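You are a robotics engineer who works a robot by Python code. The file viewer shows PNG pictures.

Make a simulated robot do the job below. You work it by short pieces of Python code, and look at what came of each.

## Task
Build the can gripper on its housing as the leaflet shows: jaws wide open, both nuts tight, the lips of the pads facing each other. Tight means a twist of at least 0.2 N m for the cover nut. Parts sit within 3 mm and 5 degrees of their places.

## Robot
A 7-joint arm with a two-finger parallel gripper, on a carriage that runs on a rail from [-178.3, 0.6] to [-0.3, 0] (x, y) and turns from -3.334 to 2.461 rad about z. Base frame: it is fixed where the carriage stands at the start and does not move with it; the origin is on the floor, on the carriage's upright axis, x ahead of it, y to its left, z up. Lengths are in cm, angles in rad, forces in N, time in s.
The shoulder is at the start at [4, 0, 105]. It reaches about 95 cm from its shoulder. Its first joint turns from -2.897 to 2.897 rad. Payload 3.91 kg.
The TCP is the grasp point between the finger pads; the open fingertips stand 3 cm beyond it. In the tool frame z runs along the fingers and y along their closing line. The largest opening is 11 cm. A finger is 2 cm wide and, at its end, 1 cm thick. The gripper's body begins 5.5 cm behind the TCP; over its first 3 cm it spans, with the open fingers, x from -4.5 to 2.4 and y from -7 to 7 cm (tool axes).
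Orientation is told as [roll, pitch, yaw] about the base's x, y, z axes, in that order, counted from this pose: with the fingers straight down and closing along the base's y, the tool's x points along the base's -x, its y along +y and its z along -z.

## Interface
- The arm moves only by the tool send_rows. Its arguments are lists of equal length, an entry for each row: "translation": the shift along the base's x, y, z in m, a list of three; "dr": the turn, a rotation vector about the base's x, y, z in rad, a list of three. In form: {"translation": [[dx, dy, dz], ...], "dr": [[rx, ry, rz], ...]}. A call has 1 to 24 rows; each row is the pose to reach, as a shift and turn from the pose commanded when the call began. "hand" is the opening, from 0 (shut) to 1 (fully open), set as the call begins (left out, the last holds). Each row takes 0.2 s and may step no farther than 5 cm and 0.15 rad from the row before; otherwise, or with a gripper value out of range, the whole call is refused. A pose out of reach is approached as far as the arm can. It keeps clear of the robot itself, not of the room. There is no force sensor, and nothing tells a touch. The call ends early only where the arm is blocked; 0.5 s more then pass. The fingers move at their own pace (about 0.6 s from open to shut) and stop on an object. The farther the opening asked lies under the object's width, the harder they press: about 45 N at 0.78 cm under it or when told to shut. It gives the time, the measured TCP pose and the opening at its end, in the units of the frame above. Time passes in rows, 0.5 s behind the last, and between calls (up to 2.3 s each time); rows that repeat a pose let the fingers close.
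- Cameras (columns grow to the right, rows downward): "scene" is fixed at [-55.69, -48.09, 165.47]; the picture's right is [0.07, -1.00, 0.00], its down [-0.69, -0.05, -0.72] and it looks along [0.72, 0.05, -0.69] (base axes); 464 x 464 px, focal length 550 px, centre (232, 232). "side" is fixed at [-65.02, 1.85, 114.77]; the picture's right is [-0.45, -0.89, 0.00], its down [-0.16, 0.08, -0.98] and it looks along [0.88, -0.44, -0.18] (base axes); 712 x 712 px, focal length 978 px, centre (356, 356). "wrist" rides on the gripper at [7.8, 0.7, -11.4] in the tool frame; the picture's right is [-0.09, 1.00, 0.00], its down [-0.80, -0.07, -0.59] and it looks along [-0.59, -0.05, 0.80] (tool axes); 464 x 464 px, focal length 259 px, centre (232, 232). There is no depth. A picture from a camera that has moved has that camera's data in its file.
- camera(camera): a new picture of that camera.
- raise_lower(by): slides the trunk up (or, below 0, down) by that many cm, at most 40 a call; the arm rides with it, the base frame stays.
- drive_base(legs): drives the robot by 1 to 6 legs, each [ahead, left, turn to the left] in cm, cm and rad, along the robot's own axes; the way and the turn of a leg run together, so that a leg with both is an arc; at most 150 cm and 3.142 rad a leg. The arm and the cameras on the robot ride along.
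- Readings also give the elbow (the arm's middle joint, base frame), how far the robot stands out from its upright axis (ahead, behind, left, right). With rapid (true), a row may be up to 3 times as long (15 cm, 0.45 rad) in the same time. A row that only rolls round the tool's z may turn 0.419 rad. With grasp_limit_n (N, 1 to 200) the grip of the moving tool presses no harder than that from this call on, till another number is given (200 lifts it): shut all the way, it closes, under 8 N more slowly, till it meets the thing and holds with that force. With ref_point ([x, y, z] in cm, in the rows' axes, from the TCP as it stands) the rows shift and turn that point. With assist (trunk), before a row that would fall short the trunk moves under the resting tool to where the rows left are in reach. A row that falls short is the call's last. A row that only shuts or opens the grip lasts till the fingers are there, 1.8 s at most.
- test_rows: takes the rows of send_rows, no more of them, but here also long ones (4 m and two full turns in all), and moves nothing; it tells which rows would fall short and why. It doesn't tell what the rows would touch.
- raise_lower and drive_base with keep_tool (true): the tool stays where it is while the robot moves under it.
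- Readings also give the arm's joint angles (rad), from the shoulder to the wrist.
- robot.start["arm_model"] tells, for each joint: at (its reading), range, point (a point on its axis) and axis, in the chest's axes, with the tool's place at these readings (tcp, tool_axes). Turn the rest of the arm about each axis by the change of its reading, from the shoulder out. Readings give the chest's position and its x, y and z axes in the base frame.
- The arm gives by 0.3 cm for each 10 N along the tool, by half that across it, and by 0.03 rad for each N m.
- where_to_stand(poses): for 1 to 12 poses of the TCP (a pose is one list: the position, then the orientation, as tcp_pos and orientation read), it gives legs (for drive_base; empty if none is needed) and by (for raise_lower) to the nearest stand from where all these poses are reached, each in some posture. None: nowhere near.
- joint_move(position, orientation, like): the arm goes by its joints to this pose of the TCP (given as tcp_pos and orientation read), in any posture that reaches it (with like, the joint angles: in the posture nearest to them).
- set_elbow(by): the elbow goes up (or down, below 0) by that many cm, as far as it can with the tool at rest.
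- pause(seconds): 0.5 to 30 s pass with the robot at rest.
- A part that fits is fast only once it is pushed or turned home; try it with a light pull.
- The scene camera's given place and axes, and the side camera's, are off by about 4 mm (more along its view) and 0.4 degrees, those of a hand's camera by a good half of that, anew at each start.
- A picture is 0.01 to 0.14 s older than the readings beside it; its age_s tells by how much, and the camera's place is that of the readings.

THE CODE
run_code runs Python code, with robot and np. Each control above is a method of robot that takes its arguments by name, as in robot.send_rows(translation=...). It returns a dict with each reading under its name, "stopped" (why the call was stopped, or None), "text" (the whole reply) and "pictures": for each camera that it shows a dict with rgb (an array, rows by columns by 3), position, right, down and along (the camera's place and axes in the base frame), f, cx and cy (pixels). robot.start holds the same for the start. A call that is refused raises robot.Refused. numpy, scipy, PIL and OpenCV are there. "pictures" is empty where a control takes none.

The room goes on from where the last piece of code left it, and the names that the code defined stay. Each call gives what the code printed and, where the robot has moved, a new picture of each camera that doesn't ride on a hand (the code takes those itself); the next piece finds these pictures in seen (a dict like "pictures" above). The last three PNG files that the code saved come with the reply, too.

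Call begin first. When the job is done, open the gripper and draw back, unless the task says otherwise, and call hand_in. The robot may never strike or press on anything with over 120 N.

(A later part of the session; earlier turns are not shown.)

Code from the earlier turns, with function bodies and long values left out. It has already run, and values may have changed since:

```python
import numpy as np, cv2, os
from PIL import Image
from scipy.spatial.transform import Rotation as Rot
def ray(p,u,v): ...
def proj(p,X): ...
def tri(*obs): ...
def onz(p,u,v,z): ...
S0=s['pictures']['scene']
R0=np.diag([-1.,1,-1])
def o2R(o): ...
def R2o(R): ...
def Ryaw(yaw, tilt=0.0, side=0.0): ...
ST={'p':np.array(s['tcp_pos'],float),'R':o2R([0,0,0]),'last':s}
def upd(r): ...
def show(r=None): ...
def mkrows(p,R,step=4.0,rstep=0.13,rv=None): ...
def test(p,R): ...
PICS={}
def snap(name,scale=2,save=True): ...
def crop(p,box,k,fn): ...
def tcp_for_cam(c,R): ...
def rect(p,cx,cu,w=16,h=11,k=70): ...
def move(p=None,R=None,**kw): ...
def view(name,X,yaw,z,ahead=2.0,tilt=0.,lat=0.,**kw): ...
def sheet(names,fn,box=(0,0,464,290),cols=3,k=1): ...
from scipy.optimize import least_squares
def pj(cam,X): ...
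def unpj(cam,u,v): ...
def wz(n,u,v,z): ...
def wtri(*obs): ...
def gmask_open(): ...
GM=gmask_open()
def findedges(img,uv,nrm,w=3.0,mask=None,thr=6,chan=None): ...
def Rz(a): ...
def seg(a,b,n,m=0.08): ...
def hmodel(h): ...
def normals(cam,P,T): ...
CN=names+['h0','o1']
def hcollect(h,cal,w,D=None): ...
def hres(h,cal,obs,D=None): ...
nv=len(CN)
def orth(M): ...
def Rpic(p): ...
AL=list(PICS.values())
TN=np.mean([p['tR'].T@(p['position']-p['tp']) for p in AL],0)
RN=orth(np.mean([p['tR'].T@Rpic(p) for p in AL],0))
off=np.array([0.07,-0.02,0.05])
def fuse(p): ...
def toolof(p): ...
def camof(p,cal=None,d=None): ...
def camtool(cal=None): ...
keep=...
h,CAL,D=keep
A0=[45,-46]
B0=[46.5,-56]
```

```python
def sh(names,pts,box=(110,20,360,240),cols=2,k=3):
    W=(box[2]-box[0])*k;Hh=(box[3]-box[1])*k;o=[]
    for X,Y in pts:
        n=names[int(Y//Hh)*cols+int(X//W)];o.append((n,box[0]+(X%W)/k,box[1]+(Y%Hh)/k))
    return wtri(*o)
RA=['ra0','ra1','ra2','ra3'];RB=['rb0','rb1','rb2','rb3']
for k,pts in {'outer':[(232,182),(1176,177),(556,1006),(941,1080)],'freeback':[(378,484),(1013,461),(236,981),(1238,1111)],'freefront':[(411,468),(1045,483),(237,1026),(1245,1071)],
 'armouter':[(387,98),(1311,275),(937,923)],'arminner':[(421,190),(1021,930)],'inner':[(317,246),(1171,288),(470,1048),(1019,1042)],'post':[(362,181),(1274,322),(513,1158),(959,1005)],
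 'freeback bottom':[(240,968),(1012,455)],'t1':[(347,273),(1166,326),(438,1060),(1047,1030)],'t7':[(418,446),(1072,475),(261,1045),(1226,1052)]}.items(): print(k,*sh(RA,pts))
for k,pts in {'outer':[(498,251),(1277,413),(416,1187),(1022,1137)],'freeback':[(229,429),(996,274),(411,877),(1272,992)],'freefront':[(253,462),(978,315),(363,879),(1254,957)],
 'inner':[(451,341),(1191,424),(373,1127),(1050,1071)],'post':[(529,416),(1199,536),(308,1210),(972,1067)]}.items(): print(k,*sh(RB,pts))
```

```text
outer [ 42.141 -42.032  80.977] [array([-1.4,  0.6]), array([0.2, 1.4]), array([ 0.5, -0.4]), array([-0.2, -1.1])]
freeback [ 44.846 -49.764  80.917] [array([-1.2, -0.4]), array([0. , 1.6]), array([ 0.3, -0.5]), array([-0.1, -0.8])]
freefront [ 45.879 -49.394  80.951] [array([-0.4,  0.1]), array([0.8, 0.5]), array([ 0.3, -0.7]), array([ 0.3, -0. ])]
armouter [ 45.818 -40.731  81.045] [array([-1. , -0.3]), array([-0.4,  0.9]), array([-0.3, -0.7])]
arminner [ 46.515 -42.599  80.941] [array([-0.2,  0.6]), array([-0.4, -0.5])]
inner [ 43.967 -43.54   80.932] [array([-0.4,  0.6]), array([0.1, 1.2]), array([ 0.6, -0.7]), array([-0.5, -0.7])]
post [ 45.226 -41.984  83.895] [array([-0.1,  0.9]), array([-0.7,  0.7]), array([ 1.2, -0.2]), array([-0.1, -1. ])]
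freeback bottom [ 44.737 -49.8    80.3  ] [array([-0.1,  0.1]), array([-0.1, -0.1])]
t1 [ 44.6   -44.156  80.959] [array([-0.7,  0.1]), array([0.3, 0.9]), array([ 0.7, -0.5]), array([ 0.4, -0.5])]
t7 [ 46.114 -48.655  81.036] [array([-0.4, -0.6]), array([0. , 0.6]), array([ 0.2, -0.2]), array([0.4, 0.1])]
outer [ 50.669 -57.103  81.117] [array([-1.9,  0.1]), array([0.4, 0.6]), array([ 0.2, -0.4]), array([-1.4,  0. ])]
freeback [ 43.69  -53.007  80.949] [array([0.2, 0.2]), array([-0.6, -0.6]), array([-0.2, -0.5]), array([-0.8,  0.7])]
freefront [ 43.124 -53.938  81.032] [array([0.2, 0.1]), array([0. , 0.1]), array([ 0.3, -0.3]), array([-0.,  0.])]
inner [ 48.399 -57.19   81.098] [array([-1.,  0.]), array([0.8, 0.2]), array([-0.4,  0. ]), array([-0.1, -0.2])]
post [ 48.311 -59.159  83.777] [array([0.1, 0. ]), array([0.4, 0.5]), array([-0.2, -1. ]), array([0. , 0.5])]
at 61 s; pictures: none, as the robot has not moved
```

```python
def box(x0,x1,y0,y1,z0,z1): return (np.array([(x0,y0),(x1,y0),(x1,y1),(x0,y1)],float),z0,z1,'box')
def cyl(x,y,r,z0,z1,n=24): a=np.arange(n)*2*np.pi/n; return (np.stack([x+r*np.cos(a),y+r*np.sin(a)],1),z0,z1,'cyl')
def samples(prs,cnt=None,dens=5):
    P=[];T=[];N1=[];N2=[];K=[];I=[];cn=[];j=0
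    for ip,(V,z0,z1,kind) in enumerate(prs):
        n=len(V);E=np.roll(V,-1,0)-V;L=np.linalg.norm(E,axis=1);No=np.c_[E[:,1]/L,-E[:,0]/L,np.zeros(n)]
        for i in range(n):
            a,b=V[i],V[(i+1)%n]
            for k,(p0,p1,n1,n2) in enumerate([((*a,z1),(*b,z1),(0,0,1),No[i]),((*a,z0),(*b,z0),(0,0,-1),No[i]),((*a,z0),(*a,z1),No[i-1],No[i])]):
                ln=np.linalg.norm(np.subtract(p1,p0))
                m=cnt[j] if cnt is not None else max(1,int(round(ln*dens)));j+=1;cn.append(m)
                t=((np.arange(m)+.5)/m)[:,None]; 
                if m>2: t=0.5+(t-0.5)*(1-0.16/ln)
                P.append(np.array(p0)+t*np.subtract(p1,p0));T.append(np.tile(np.subtract(p1,p0)/ln,(m,1)));N1.append(np.tile(n1,(m,1)));N2.append(np.tile(n2,(m,1)));K.append(np.full(m,k+(1 if (kind=='cyl' and k==2) else 0)));I.append(np.full(m,ip))
    return np.vstack(P),np.vstack(T),np.vstack(N1),np.vstack(N2),np.hstack(K),np.hstack(I),cn
def hits(prs,c,P,t0,t1,eps=0.01):
    d=P-c;hit=np.zeros(len(P),bool)
    for V,z0,z1,_ in prs:
        E=np.roll(V,-1,0)-V;L=np.linalg.norm(E,axis=1);No=np.c_[E[:,1]/L,-E[:,0]/L,np.zeros(len(V))]
        A=np.vstack([No,[0,0,1],[0,0,-1]]);b=np.r_[(No[:,:2]*V).sum(1),z1,-z0]-eps
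        den=d@A.T;num=b-A@c
        with np.errstate(divide='ignore',invalid='ignore'): t=num/den
        lo=np.where(den<0,t,-np.inf).max(1);hi=np.where(den>0,t,np.inf).min(1)
        hit|=np.maximum(lo,t0)<np.minimum(hi,t1)
    return hit
def visible(prs,S,c,crease=False,sil=False):
    P,T,N1,N2,K,I,_=S;v=c-P;v/=np.linalg.norm(v,axis=1,keepdims=True)
    f1=(v*N1).sum(1);f2=(v*N2).sum(1)
    cont=(f1*f2<0)
    use=cont|(crease&(f1>0.15)&(f2>0.15)&(K!=3))
    out=(N1+N2);out/=np.linalg.norm(out,axis=1,keepdims=True)
    hid=np.where((f1<0)[:,None],N1,N2); Q=P+0.04*np.where(cont[:,None],hid+0.3*out,out)
    use&=~hits(prs,c,Q,0,1.0,eps=-0.005)
    # drop flush seams
    use&=~hits(prs,c,P+0.04*hid-0.03*np.where((f1<0)[:,None],N2,N1),0.9999,1.0001,eps=0)
    if sil: use&=~hits(prs,c,Q+0.1*out,0,3)
    return use
def pose2(x): return Rz(x[3]),np.array(x[:3])
def pose6(x): return Rot.from_rotvec([x[4],x[5],0]).as_matrix()@Rz(x[3]),np.array(x[:3])
def fitm(x0,model,views,ws=(4,2.5,1.5),prior=None,crease=False,sil=False,chan=None,thr=5,extra=None,verbose=True,dens=5):
    # model(x)-> prisms, list of (R,t) per view ; views: list of (img,cam,mask)
    x=np.array(x0,float);cnt=samples(model(x)[0],dens=dens)[-1]
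    for w in ws:
        prs,poses=model(x);S=samples(prs,cnt);obs=[]
        for (img,cam,mask),(R,t) in zip(views,poses):
            use=visible(prs,S,R.T@(cam[0]-t),crease,sil)
            if extra is not None: use&=extra(S)
            uv,nr=normals(cam,S[0]@R.T+t,S[1]@R.T);e,ok,g=findedges(img,uv,nr,w,mask,thr,chan);ok&=use
            obs.append((np.where(ok)[0],e[ok],nr[ok]))
        def res(y,split=False):
            prs,poses=model(y);P=samples(prs,cnt)[0]
            o=[((pj(cam,P[i]@R.T+t)-e)*nr).sum(1) for (img,cam,mask),(R,t),(i,e,nr) in zip(views,poses,obs)]
            if split: return o
            return np.hstack(o+([(y-np.array(x0))/np.array(prior)*0.7] if prior is not None else []))
        o=least_squares(res,x,loss='soft_l1',f_scale=0.5,max_nfev=25);x=o.x
    if verbose: print('rms',[(round(float(np.sqrt(np.mean(r**2))),2) if len(r) else None,len(r)) for r in res(x,True)])
    FIT['last']=(x,model,views,obs,cnt);FIT['sd']=np.sqrt(np.diag(np.linalg.pinv(o.jac.T@o.jac)))*0.7
    return x
FIT={}
def overlay(fn,k=5,cols=4,pad=12,size=None):
    x,model,views,obs,cnt=FIT['last'];prs,poses=model(x);P=samples(prs,cnt)[0];ims=[]
    us=[pj(cam,P@R.T+t) for (img,cam,mask),(R,t) in zip(views,poses)]
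    sz=size or int(max((u.max(0)-u.min(0)).max() for u in us)+2*pad)
    for (img,cam,mask),u,(i,e,nr) in zip(views,us,obs):
        c=((u.max(0)+u.min(0))/2-sz/2).astype(int)
        im=np.array(Image.fromarray(img).crop((c[0],c[1],c[0]+sz,c[1]+sz)).resize((sz*k,sz*k),Image.BICUBIC))
        for q in u[i]: cv2.circle(im,tuple(np.round((q-c)*k-.5).astype(int).tolist()),1,(255,0,255),-1)
        ims.append(im)
    cols=min(cols,len(ims))
    while len(ims)%cols: ims.append(np.zeros_like(ims[0]))
    Image.fromarray(np.vstack([np.hstack(ims[i:i+cols]) for i in range(0,len(ims),cols)])).save(fn)
def WV(ns,mask=GM): return [(PICS[n]['rgb'],camof(PICS[n]),mask) for n in ns]
def rackprs(d):
    xa,xb,yb,yf,ya,xi,hb,px,py,hp=d
    return [box(xa,xb,yb,yf,-hb,0),box(xa,xi,yf,ya,-hb,0),box(-px,px,-py,py,0,hp)]
rd=[-1,7.2,-2.95,-1.85,1,1,1.0,0.6,0.6,2.85]
def m(x): return rackprs(x[7:]),[pose2([x[0],x[1],x[6],x[2]])]*4+[pose2([x[3],x[4],x[6],x[5]])]*4
ex=lambda S:~((S[0][:,0]>0.9)&(S[0][:,1]>-2.0)&(S[0][:,1]<-1.0))
x=fitm([45.22,-41.98,-1.234,48.31,-59.16,np.arctan2(4.1,-6.98),81.0]+rd,m,WV(RA+RB),ws=(2.5,1.5,1.5),crease=True,extra=ex)
print(x,FIT['sd']);overlay('a.png',k=3)
```

```text
rms [(0.48, 159), (0.81, 134), (0.6, 201), (0.75, 170), (0.53, 198), (0.52, 217), (0.59, 125), (0.91, 186)]
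[ 45.3   -42.006  -1.233  48.348 -59.226   2.603  81.023  -1.02    7.198  -2.999  -1.999   0.952   0.993   1.105   0.592   0.584   2.778] [0.007 0.007 0.002 0.007 0.008 0.001 0.013 0.008 0.012 0.008 0.011 0.01  0.01  0.026 0.006 0.006 0.023]
at 61 s; pictures: a.png
```

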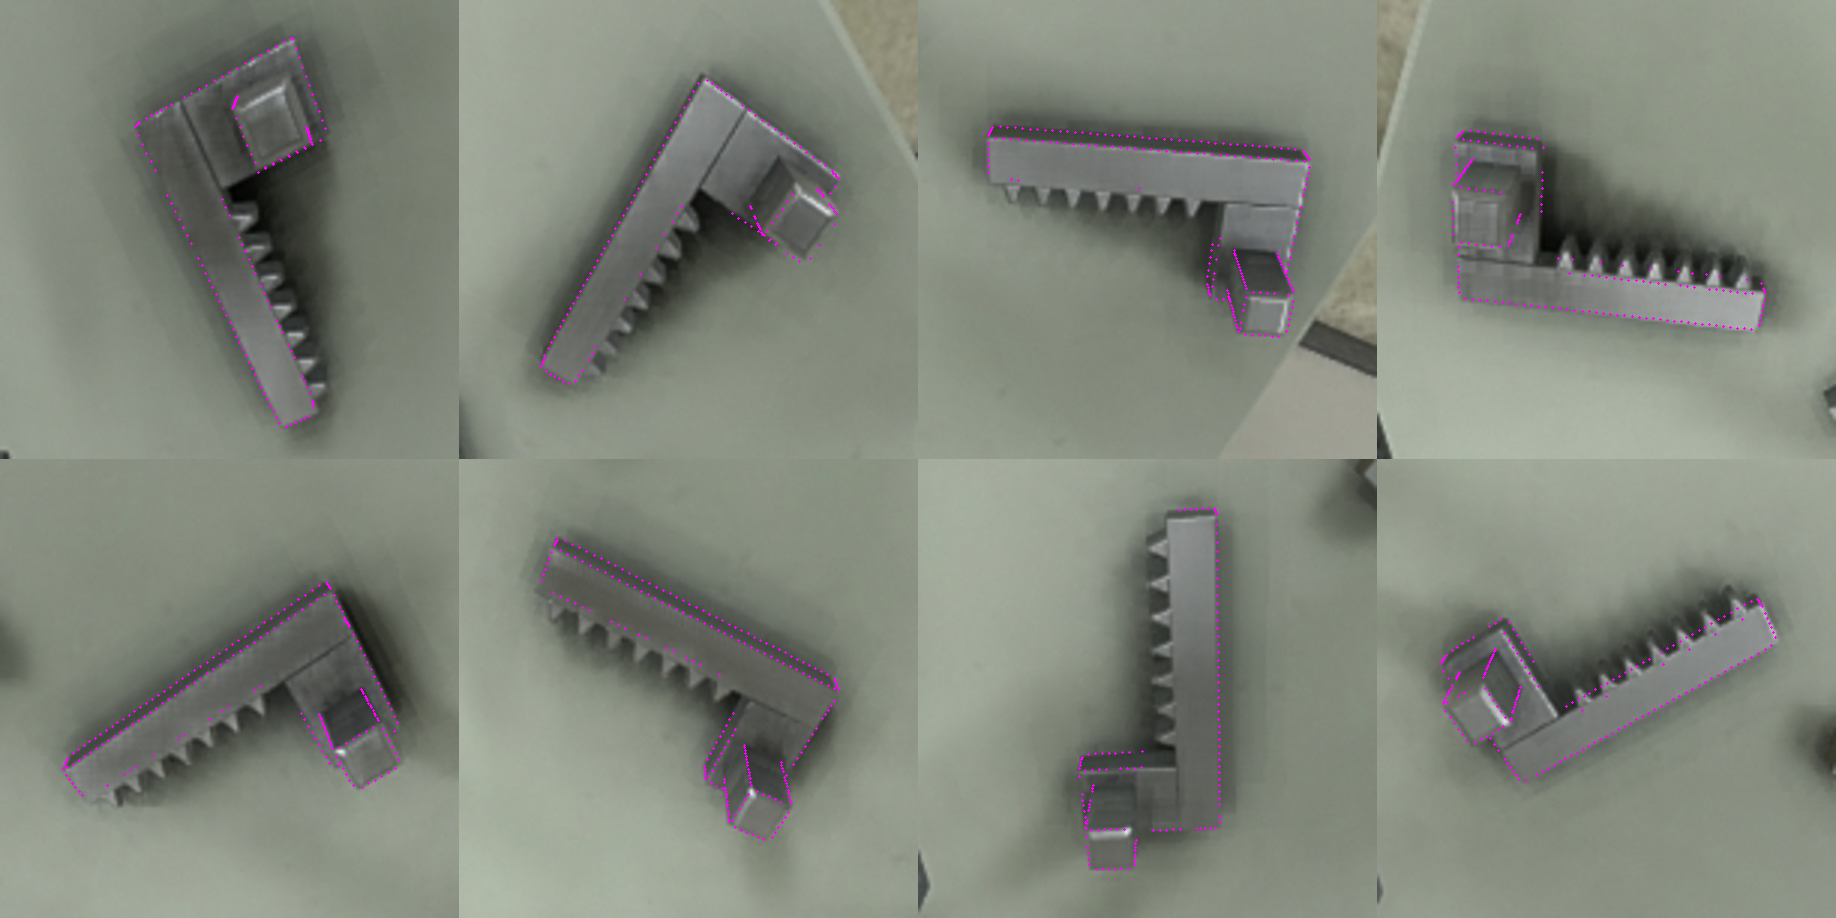

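```python
RKA=np.array([45.3,-42.006,81.02,-1.233]);RKB=np.array([48.348,-59.226,81.02,2.603])
rd=[-1.0,7.2,-3.0,-1.87,0.98,1.0,1.0,0.59,0.59,2.8]
def curyaw(): return R2o(ST['R'])[2]
def hand(g,n=1,**kw):
    r=robot.send_rows(translation=[[0,0,0]]*n,dr=[[0,0,0]]*n,hand=float(g),**kw);upd(r);show(r);return r
move([45.3,-45,93],Ryaw(1.2))
move([45.3,-42.006,89],Ryaw(RKA[3]+np.pi),hand=0.3,hold=1)
p=snap('ga0',save=False)
def drawtool(p,pts,box=(150,100,330,280),k=6,fn='a.png',wpts=None):
    im=np.array(Image.fromarray(p['rgb']).crop(box).resize(((box[2]-box[0])*k,(box[3]-box[1])*k),Image.BICUBIC))
    if pts is not None:
        for q in pj(camtool(),np.array(pts,float)): cv2.circle(im,tuple(np.round((q-box[:2])*k-.5).astype(int).tolist()),2,(255,0,255),-1)
    if wpts is not None:
        for q in pj(camof(p),np.array(wpts,float)): cv2.circle(im,tuple(np.round((q-box[:2])*k-.5).astype(int).tolist()),1,(0,255,255),-1)
    Image.fromarray(im).save(fn)
def fpts(g): return [(x,y,z) for x in(-1,1) for y in(-g/2,g/2) for z in(3,2,1,0)]+[(1,y,3) for y in (-g/2-1,g/2+1)]
def wp(prs,x,dens=6):
    R,t=pose2(x) if len(x)==4 else pose6(x);S=samples(prs,dens=dens);return S[0][(S[4]==0)]@R.T+t
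drawtool(p,fpts(p['gap']),box=(130,60,330,280),k=5,wpts=wp(rackprs(rd),RKA))
drawtool(PICS['ra0'],fpts(11),box=(80,140,400,280),k=4,fn='b.png')
```

```text
t 62.8 pos [45.26, -44.99, 92.97] ori [-0.004, 0.0, 1.202] gap 11.0 q [1.22, 0.85, 0.648, 1.398, -0.543, 1.068, -1.681] stop None | cmd [ 45.3 -45.   93. ] [0.  0.  1.2]
t 64.4 pos [45.3, -41.97, 88.92] ori [-0.003, 0.003, 1.911] gap 3.36 q [1.285, 0.911, 0.775, 1.515, -0.712, 1.011, -2.225] stop None | cmd [ 45.3   -42.006  89.   ] [0.    0.    1.909]
at 64 s; pictures: scene, side, a.png, b.png
```

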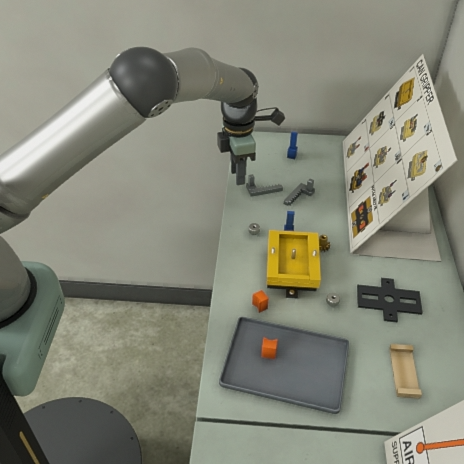

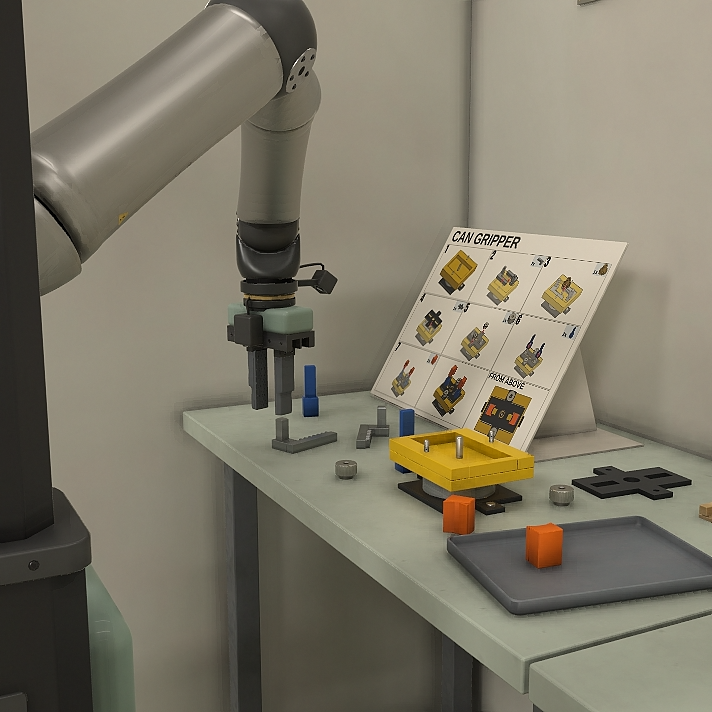

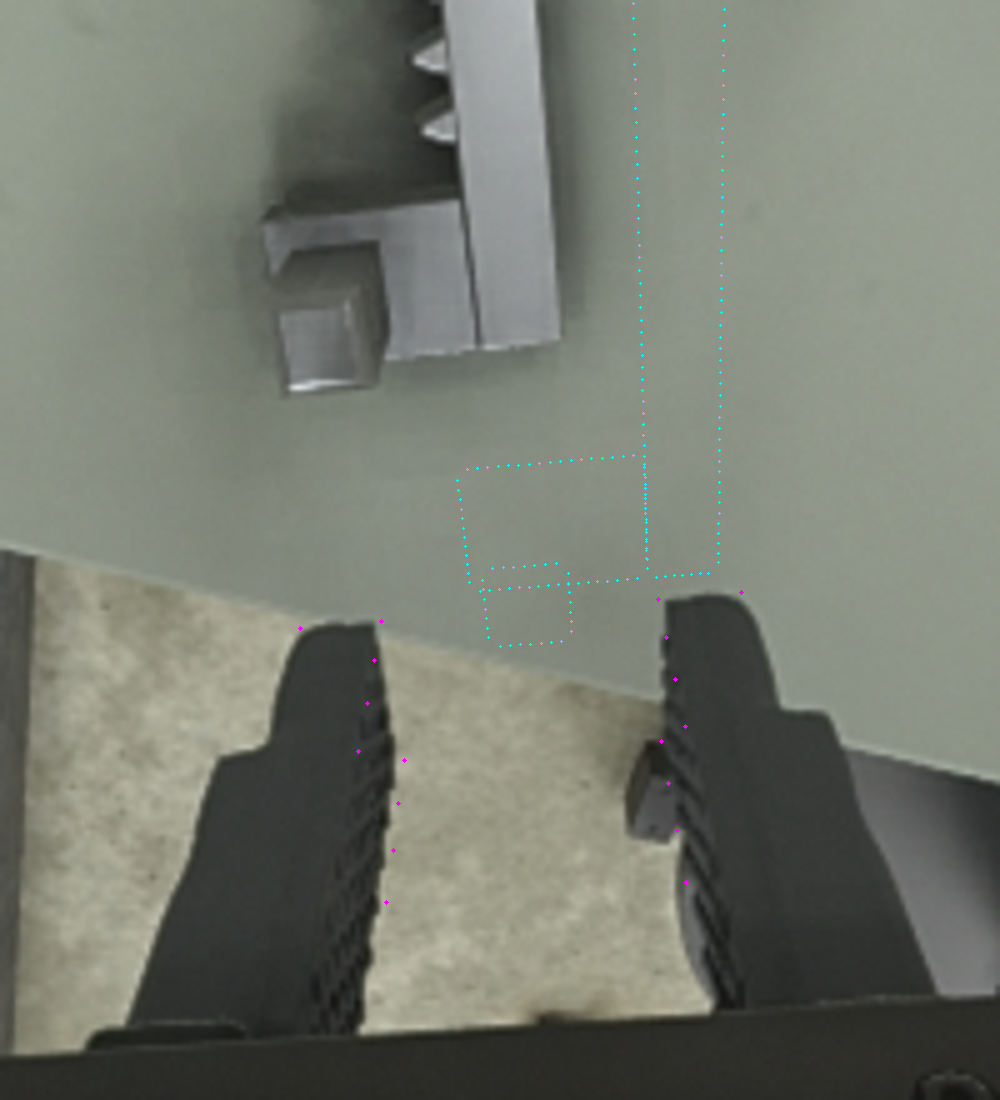

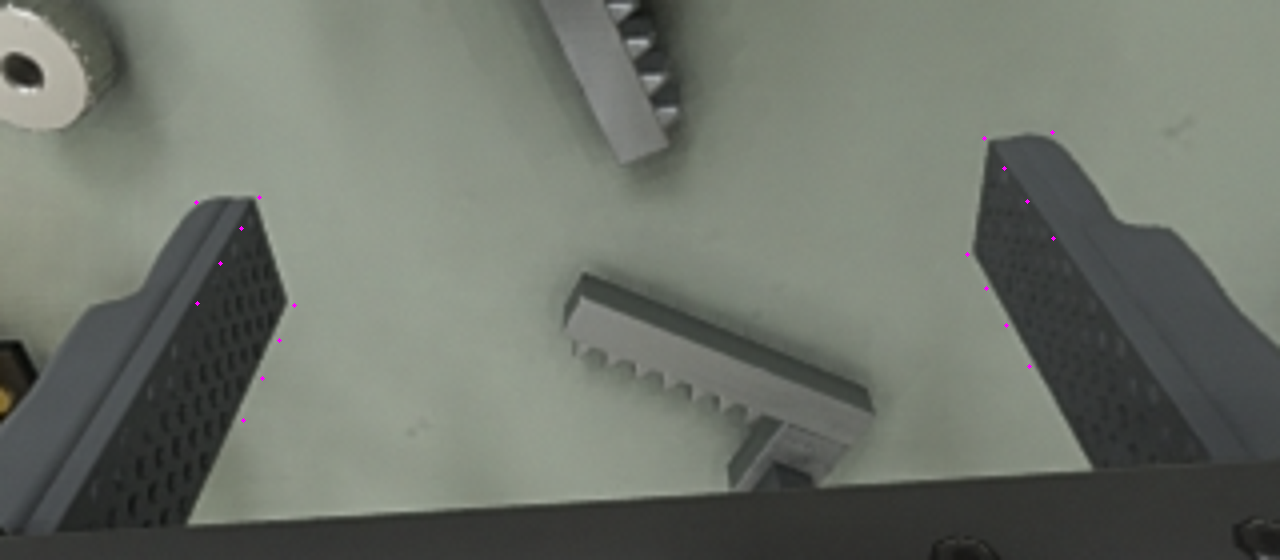

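```python
def scenediff(fn='d.png',ref=None):
    ref=ref or S0
    a=ref['rgb'][110:430,200:464];b=seen['scene']['rgb'][110:430,200:464]
    d=np.clip(np.abs(a.astype(int)-b.astype(int))*3,0,255).astype(np.uint8)
    Image.fromarray(np.hstack([a,b,d])).resize((264*3*2,640),Image.BICUBIC).save(fn)
scenediff()
P0=wz('ga0',130+318/5,60+348/5,83.82);a=wz('ga0',130+560/5,60+340/5,81.02);b=wz('ga0',130+535/5,60,81.02)
th=np.arctan2(*(b-a)[1::-1]);print(P0,th)
def gmask(g):
    m=np.zeros((464,464),np.uint8);ct=camtool()
    for sg in(-1,1):
        for pts in([(x,sg*y,z) for x in(-1.15,1.15) for y in(g/2-0.08,g/2+1.15) for z in(3.15,-1)],[(x,sg*y,z) for x in(-1.2,1.2) for y in(g/2-0.08,g/2+1.75) for z in(0.5,-5.5)]):
            cv2.fillConvexPoly(m,cv2.convexHull(np.round(pj(ct,np.array(pts))).astype(np.int32)),1)
    cv2.fillPoly(m,[np.array([(0,300),(40,268),(420,249),(464,280),(464,464),(0,464)])],1)
    return m
def WV(ns): return [(PICS[n]['rgb'],camof(PICS[n]),gmask(PICS[n]['gap'])) for n in ns]
exr=lambda S:~((S[0][:,0]>0.9)&(S[0][:,1]>-2.0)&(S[0][:,1]<-1.0)&(S[0][:,0]<7.15))
def fitflat(prs,x0,ns,ws=(4,2.5,1.5),**kw):
    z=x0[2];y=fitm([x0[0],x0[1],x0[3]],lambda x:(prs,[pose2([x[0],x[1],z,x[2]])]*len(ns)),WV(ns),ws=ws,**kw)
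    return np.array([y[0],y[1],z,y[2]])
RKA=fitflat(rackprs(rd),[P0[0],P0[1],81.02,th],['ga0'],crease=True,extra=exr);print(RKA)
move([RKA[0],RKA[1],88],Ryaw(RKA[3]+np.pi),hold=1)
snap('ga1',save=False)
print(fitflat(rackprs(rd),RKA,['ga1'],crease=True,extra=exr));overlay('a.png',k=5)
```

```text
[ 48.685 -44.691  83.82 ] -1.2194716324410404
rms [(0.45, 103)]
[ 48.674 -44.722  81.02   -1.212]
t 65.8 pos [48.64, -44.72, 87.93] ori [0.001, 0.0, 1.926] gap 3.36 q [1.208, 1.014, 0.756, 1.311, -0.717, 1.089, -2.288] stop None | cmd [ 48.674 -44.722  88.   ] [0.    0.    1.929]
rms [(None, 0)]
[ 48.674 -44.722  81.02   -1.212]
at 66 s; pictures: scene, side, d.png, a.png
```

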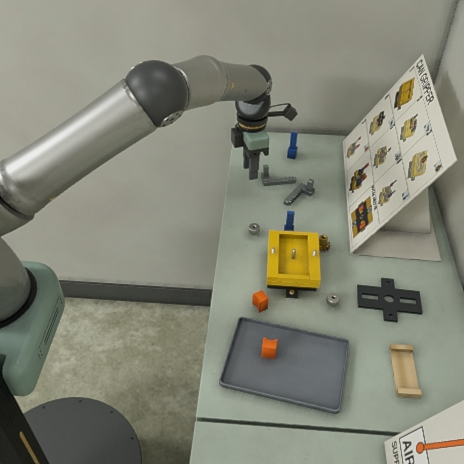

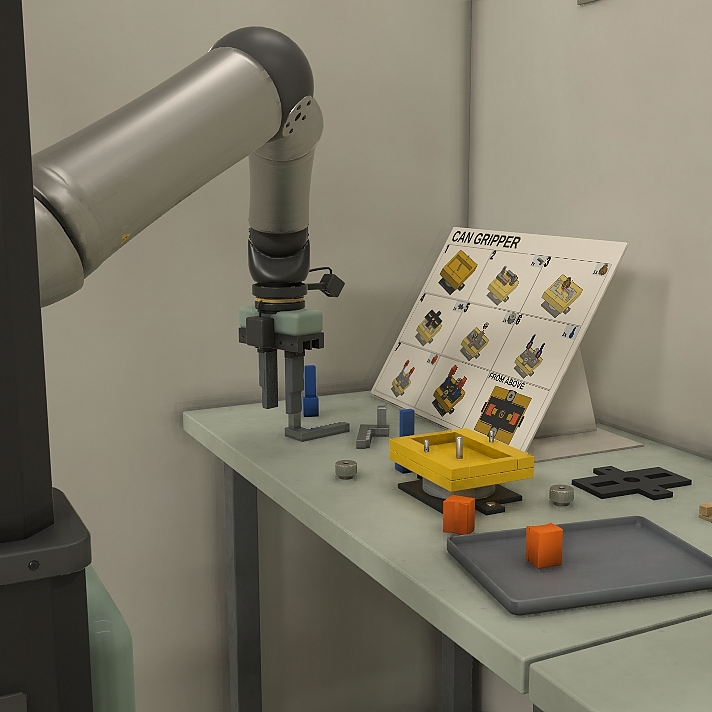

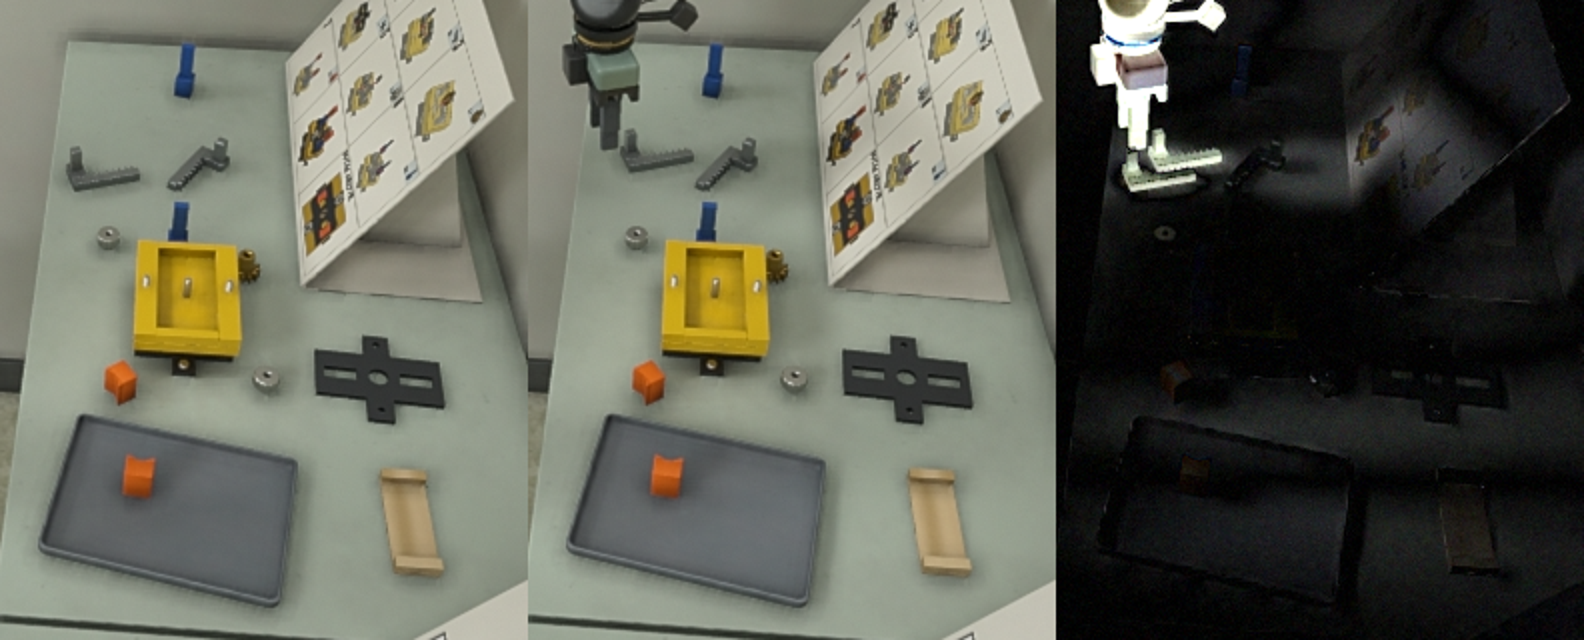

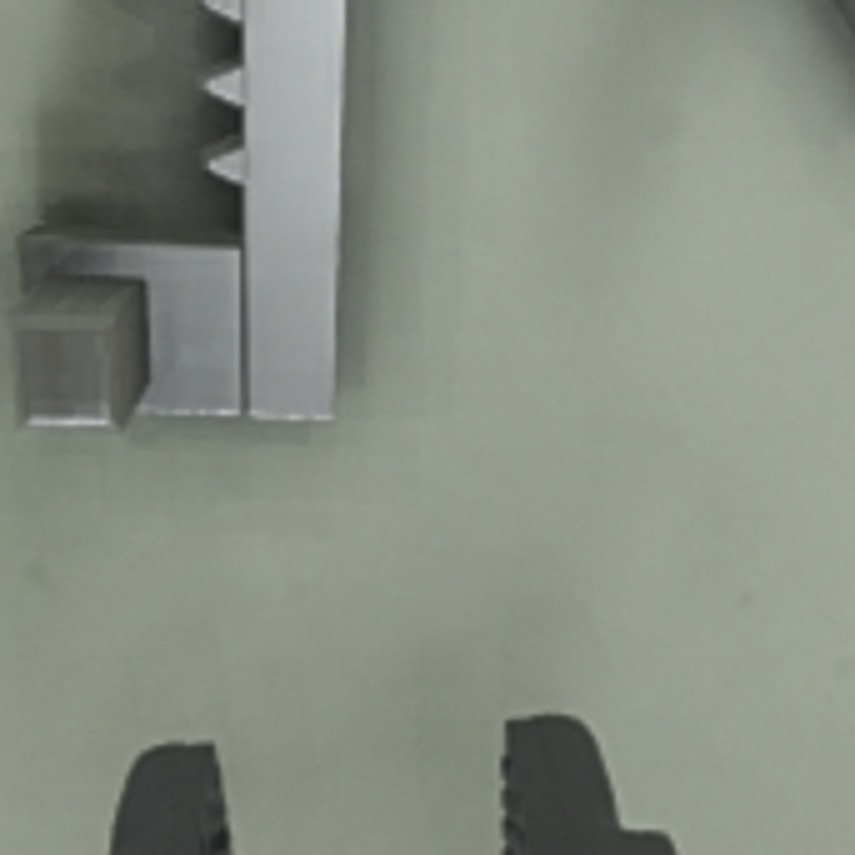

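```python
Image.fromarray(PICS['ga1']['rgb']).resize((928,928),Image.BICUBIC).save('b.png')
x,model,views,obs,cnt=FIT['last'];prs,poses=model(x);u=pj(views[0][1],samples(prs,cnt)[0]@poses[0][0].T+poses[0][1]);sz=171;c=((u.max(0)+u.min(0))/2-sz/2).astype(int)
P0=wz('ga1',c[0]+65/5,c[1]+375/5,83.82);a=wz('ga1',c[0]+335/5,c[1]+418/5,81.02);b=wz('ga1',c[0]+346/5,c[1],81.02)
th=np.arctan2(*(b-a)[1::-1]);print(P0,th)
RKA=fitflat(rackprs(rd),[P0[0],P0[1],81.02,th],['ga1'],crease=True,extra=exr);print(RKA)
for i in range(3):
    upd(robot.pause(seconds=1.5));snap('t%d'%i,save=False)
    print(fitflat(rackprs(rd),RKA,['t%d'%i],crease=True,extra=exr))
crop(seen['side'],(220,280,440,480),5,'a.png')
sheet(['t0','t1','t2'],'c.png')
```

```text
[ 53.177 -48.361  83.82 ] -1.3391833902581047
rms [(0.59, 108)]
[ 53.193 -48.347  81.02   -1.345]
rms [(0.6, 109)]
[ 53.215 -48.362  81.02   -1.344]
rms [(0.55, 104)]
[ 53.211 -48.359  81.02   -1.343]
rms [(0.54, 105)]
[ 53.211 -48.361  81.02   -1.343]
at 70 s; pictures: scene, side, b.png, a.png, c.png
```

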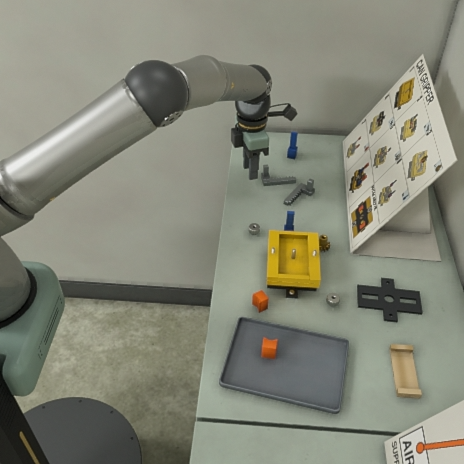

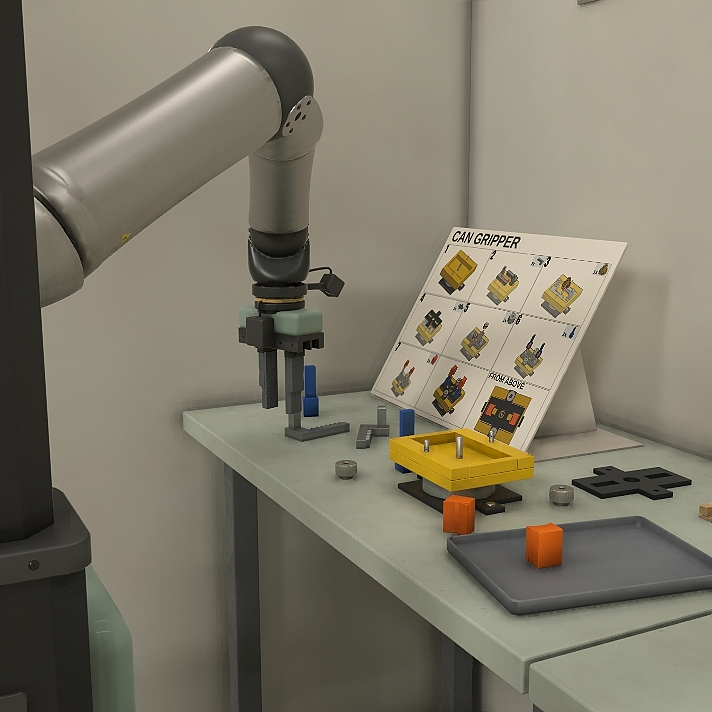

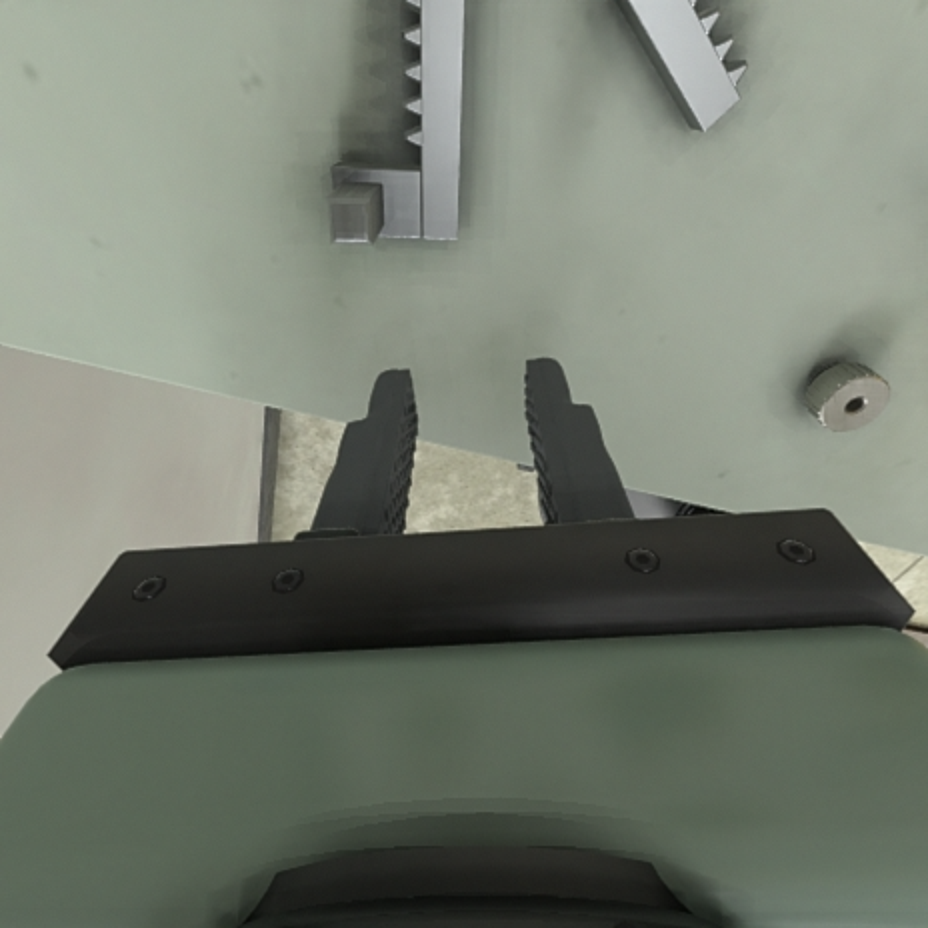

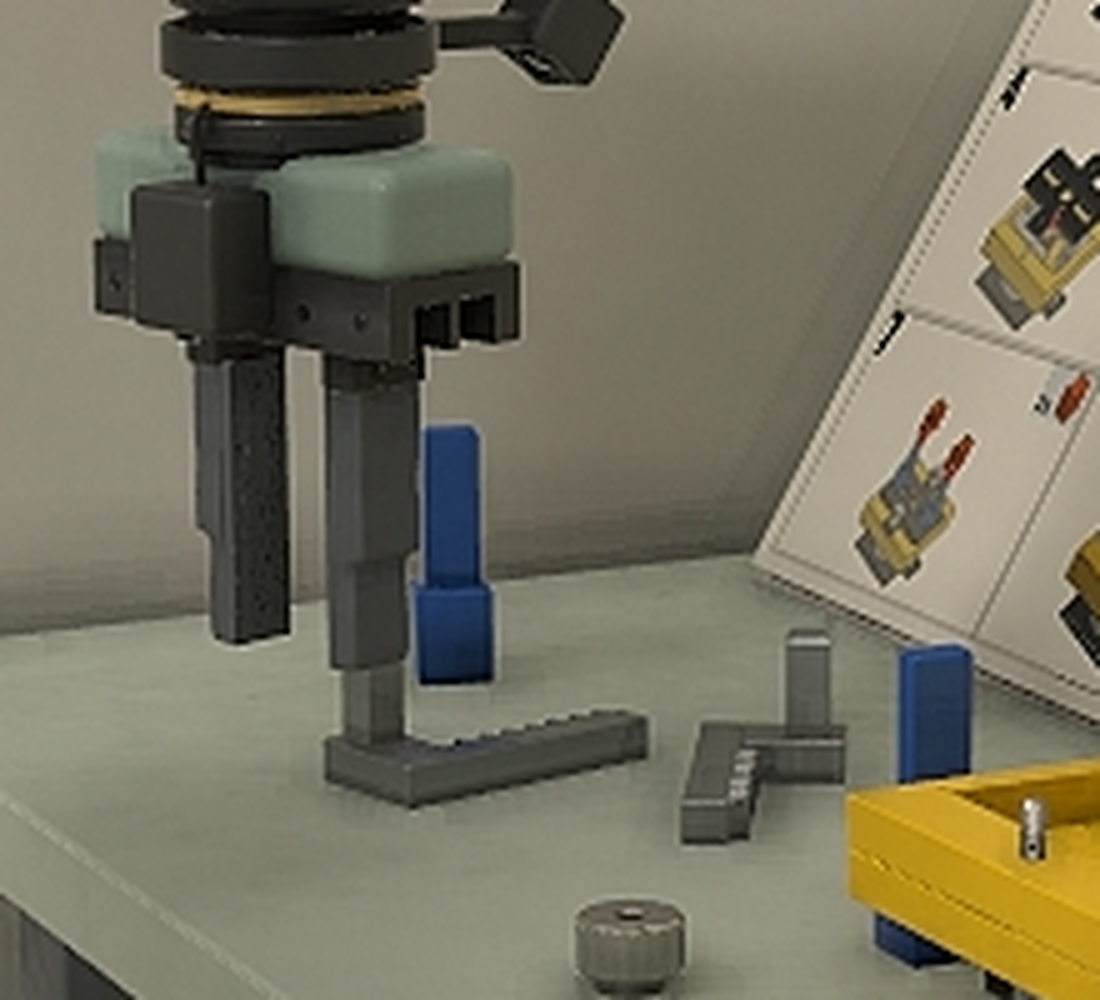

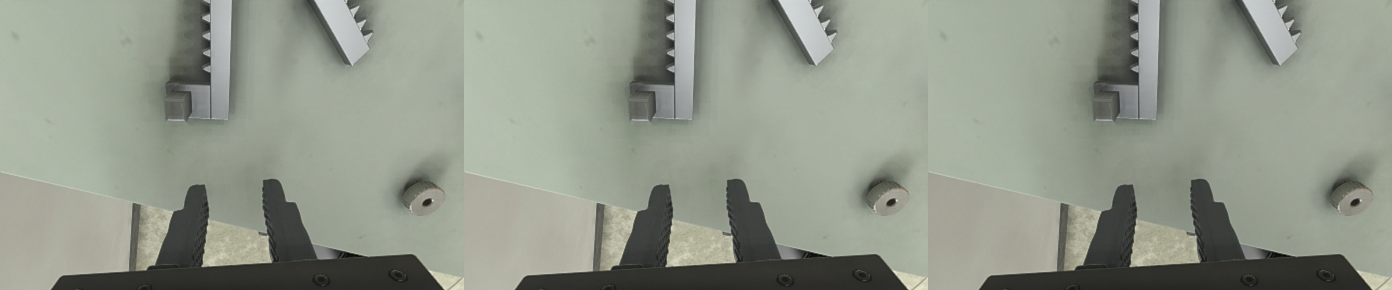

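```python
RKA=np.array([53.21,-48.36,81.02,-1.343])
move([RKA[0],RKA[1],88],Ryaw(RKA[3]+np.pi),hold=2)
snap('ga2',save=False)
x=fitflat(rackprs(rd),RKA,['ga2'],crease=True,extra=exr);print(x);overlay('a.png',k=5)
```

```text
t 71.2 pos [53.14, -48.46, 87.9] ori [-0.001, -0.003, 1.799] gap 3.36 q [1.08, 1.154, 0.717, 0.96, -0.688, 1.234, -2.272] stop None | cmd [ 53.21 -48.36  88.  ] [0.    0.    1.799]
rms [(0.57, 132)]
[ 53.184 -48.331  81.02   -1.343]
at 71 s; pictures: scene, side, a.png
```

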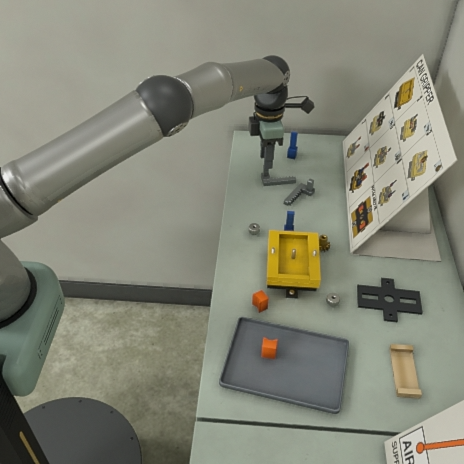

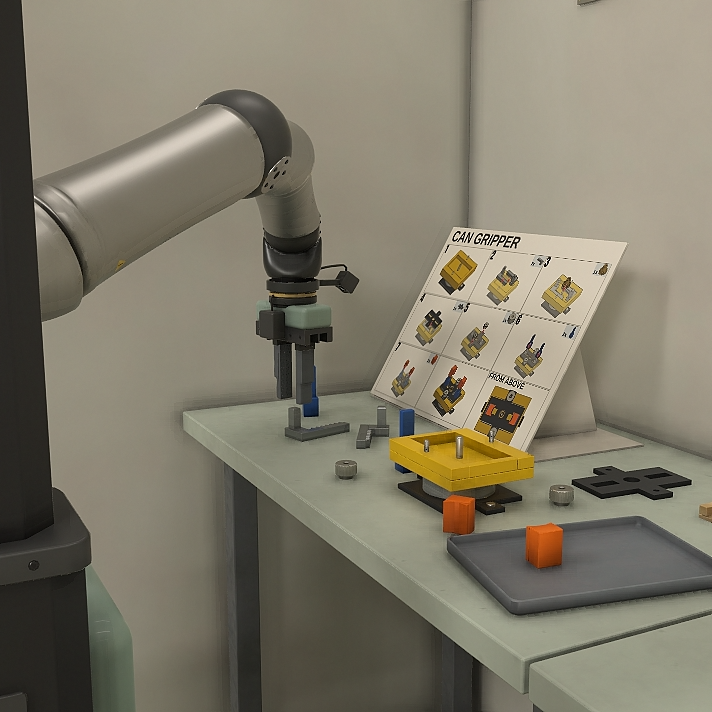

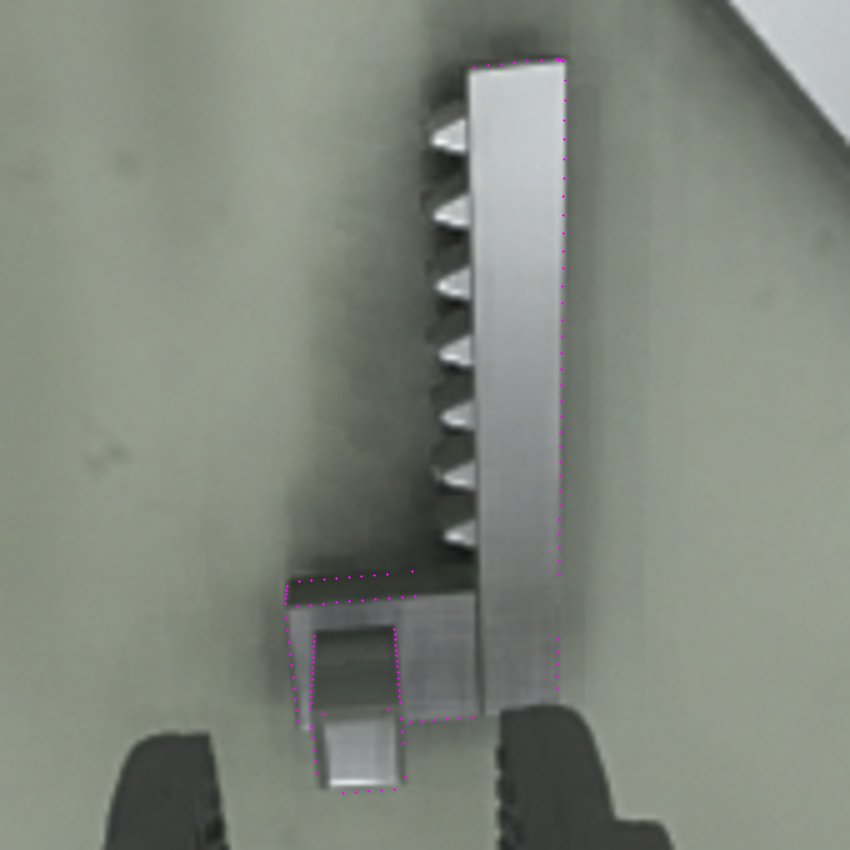

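```python
def fitheld(prs,x0,ns,ws=(3,2,1.5),prior=(0.3,0.3,0.1,0.05,0.02,0.02),**kw):
    # pose in the "hand-down" frame: tool frame re-expressed with yaw 0 axes (R0)
    c,Rc,f,k=camtool();cam=(R0@c,R0@Rc,f,k)
    return fitm(x0,lambda x:(prs,[pose6(x)]*len(ns)),[(PICS[n]['rgb'],cam,gmask(PICS[n]['gap'])) for n in ns],ws=ws,prior=prior,**kw)
move([53.2,-48.34,84.45],step=1.5,hold=1)
snap('ga3',save=False)
x=fitflat(rackprs(rd),RKA,['ga3'],crease=True,extra=exr);print(x)
if np.linalg.norm(x[:2]-ST['p'][:2])<0.2:
    hand(0,n=6,grasp_limit_n=35)
    snap('ga4',save=False)
    print(fitheld(rackprs(rd),[0,0,-3.43,np.pi,0,0],['ga4'],crease=True,extra=exr))
    move([53.2,-48.34,93],step=2,hold=1)
    snap('ga5',save=False)
    HA=fitheld(rackprs(rd),[0,0,-3.43,np.pi,0,0],['ga5'],crease=True,extra=exr);print(HA,FIT['sd']);overlay('a.png',k=4)
```

```text
t 72.2 pos [53.12, -48.35, 84.41] ori [-0.001, -0.001, 1.802] gap 3.36 q [1.073, 1.197, 0.696, 0.969, -0.7, 1.18, -2.265] stop None | cmd [ 53.2  -48.34  84.45] [0.    0.    1.799]
rms [(0.55, 119)]
[ 53.154 -48.302  81.02   -1.343]
t 74.4 pos [53.11, -48.36, 84.42] ori [-0.001, 0.001, 1.797] gap 1.15 q [1.073, 1.196, 0.695, 0.97, -0.7, 1.176, -2.264] stop None | cmd [ 53.2  -48.34  84.45] [0.    0.    1.799]
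rms [(0.64, 75)]
[ 0.068 -0.011 -3.617  3.133  0.008  0.014]
t 75.8 pos [53.23, -48.28, 92.96] ori [0.0, -0.004, 1.801] gap 1.15 q [1.082, 1.1, 0.749, 0.932, -0.674, 1.314, -2.283] stop None | cmd [ 53.2  -48.34  93.  ] [0.    0.    1.799]
rms [(0.57, 78)]
[ 0.124  0.037 -3.671  3.15   0.011  0.068] [0.022 0.021 0.061 0.003 0.024 0.01 ]
at 76 s; pictures: scene, side, a.png
```

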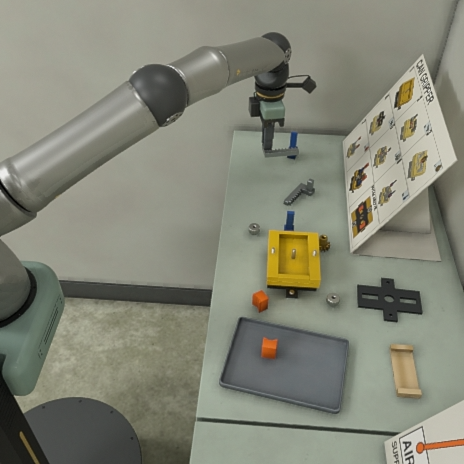

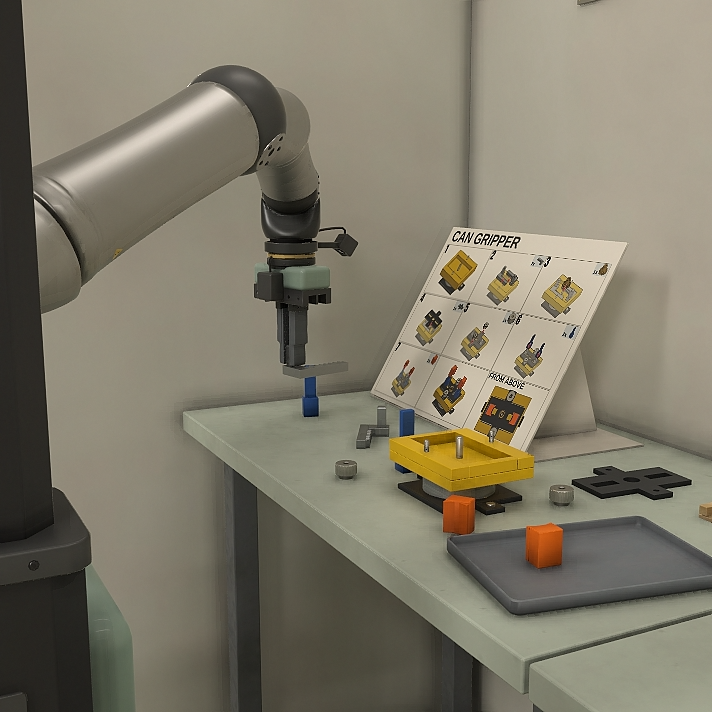

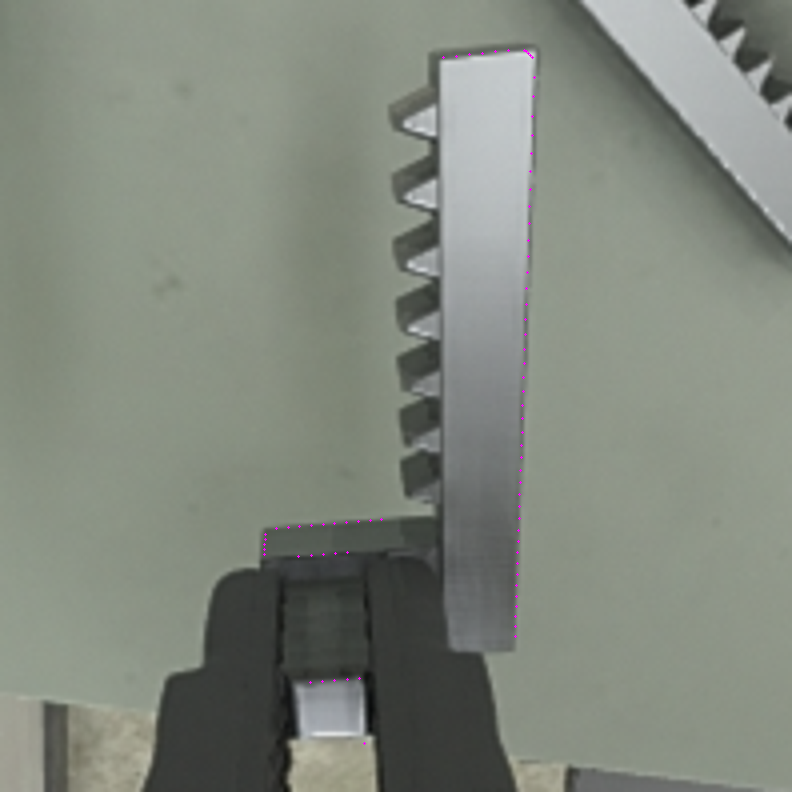

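```python
sheet(['ga3','ga4','ga5'],'a.png',box=(190,50,310,250),cols=3,k=5)
pr=(0.3,0.3,0.02,0.05,0.002,0.002)
for n in['ga3','ga4','ga5']:
    print(fitheld(rackprs(rd),[0,0,-3.43,np.pi,0,0],[n],prior=pr,crease=True,extra=exr))
```

```text
rms [(0.45, 129)]
[ 0.034  0.034 -3.514  3.135  0.001 -0.002]
rms [(0.33, 77)]
[ 0.046 -0.019 -3.547  3.131  0.    -0.   ]
rms [(0.5, 82)]
[ 0.072  0.027 -3.583  3.139  0.    -0.001]
at 76 s; pictures: a.png
```

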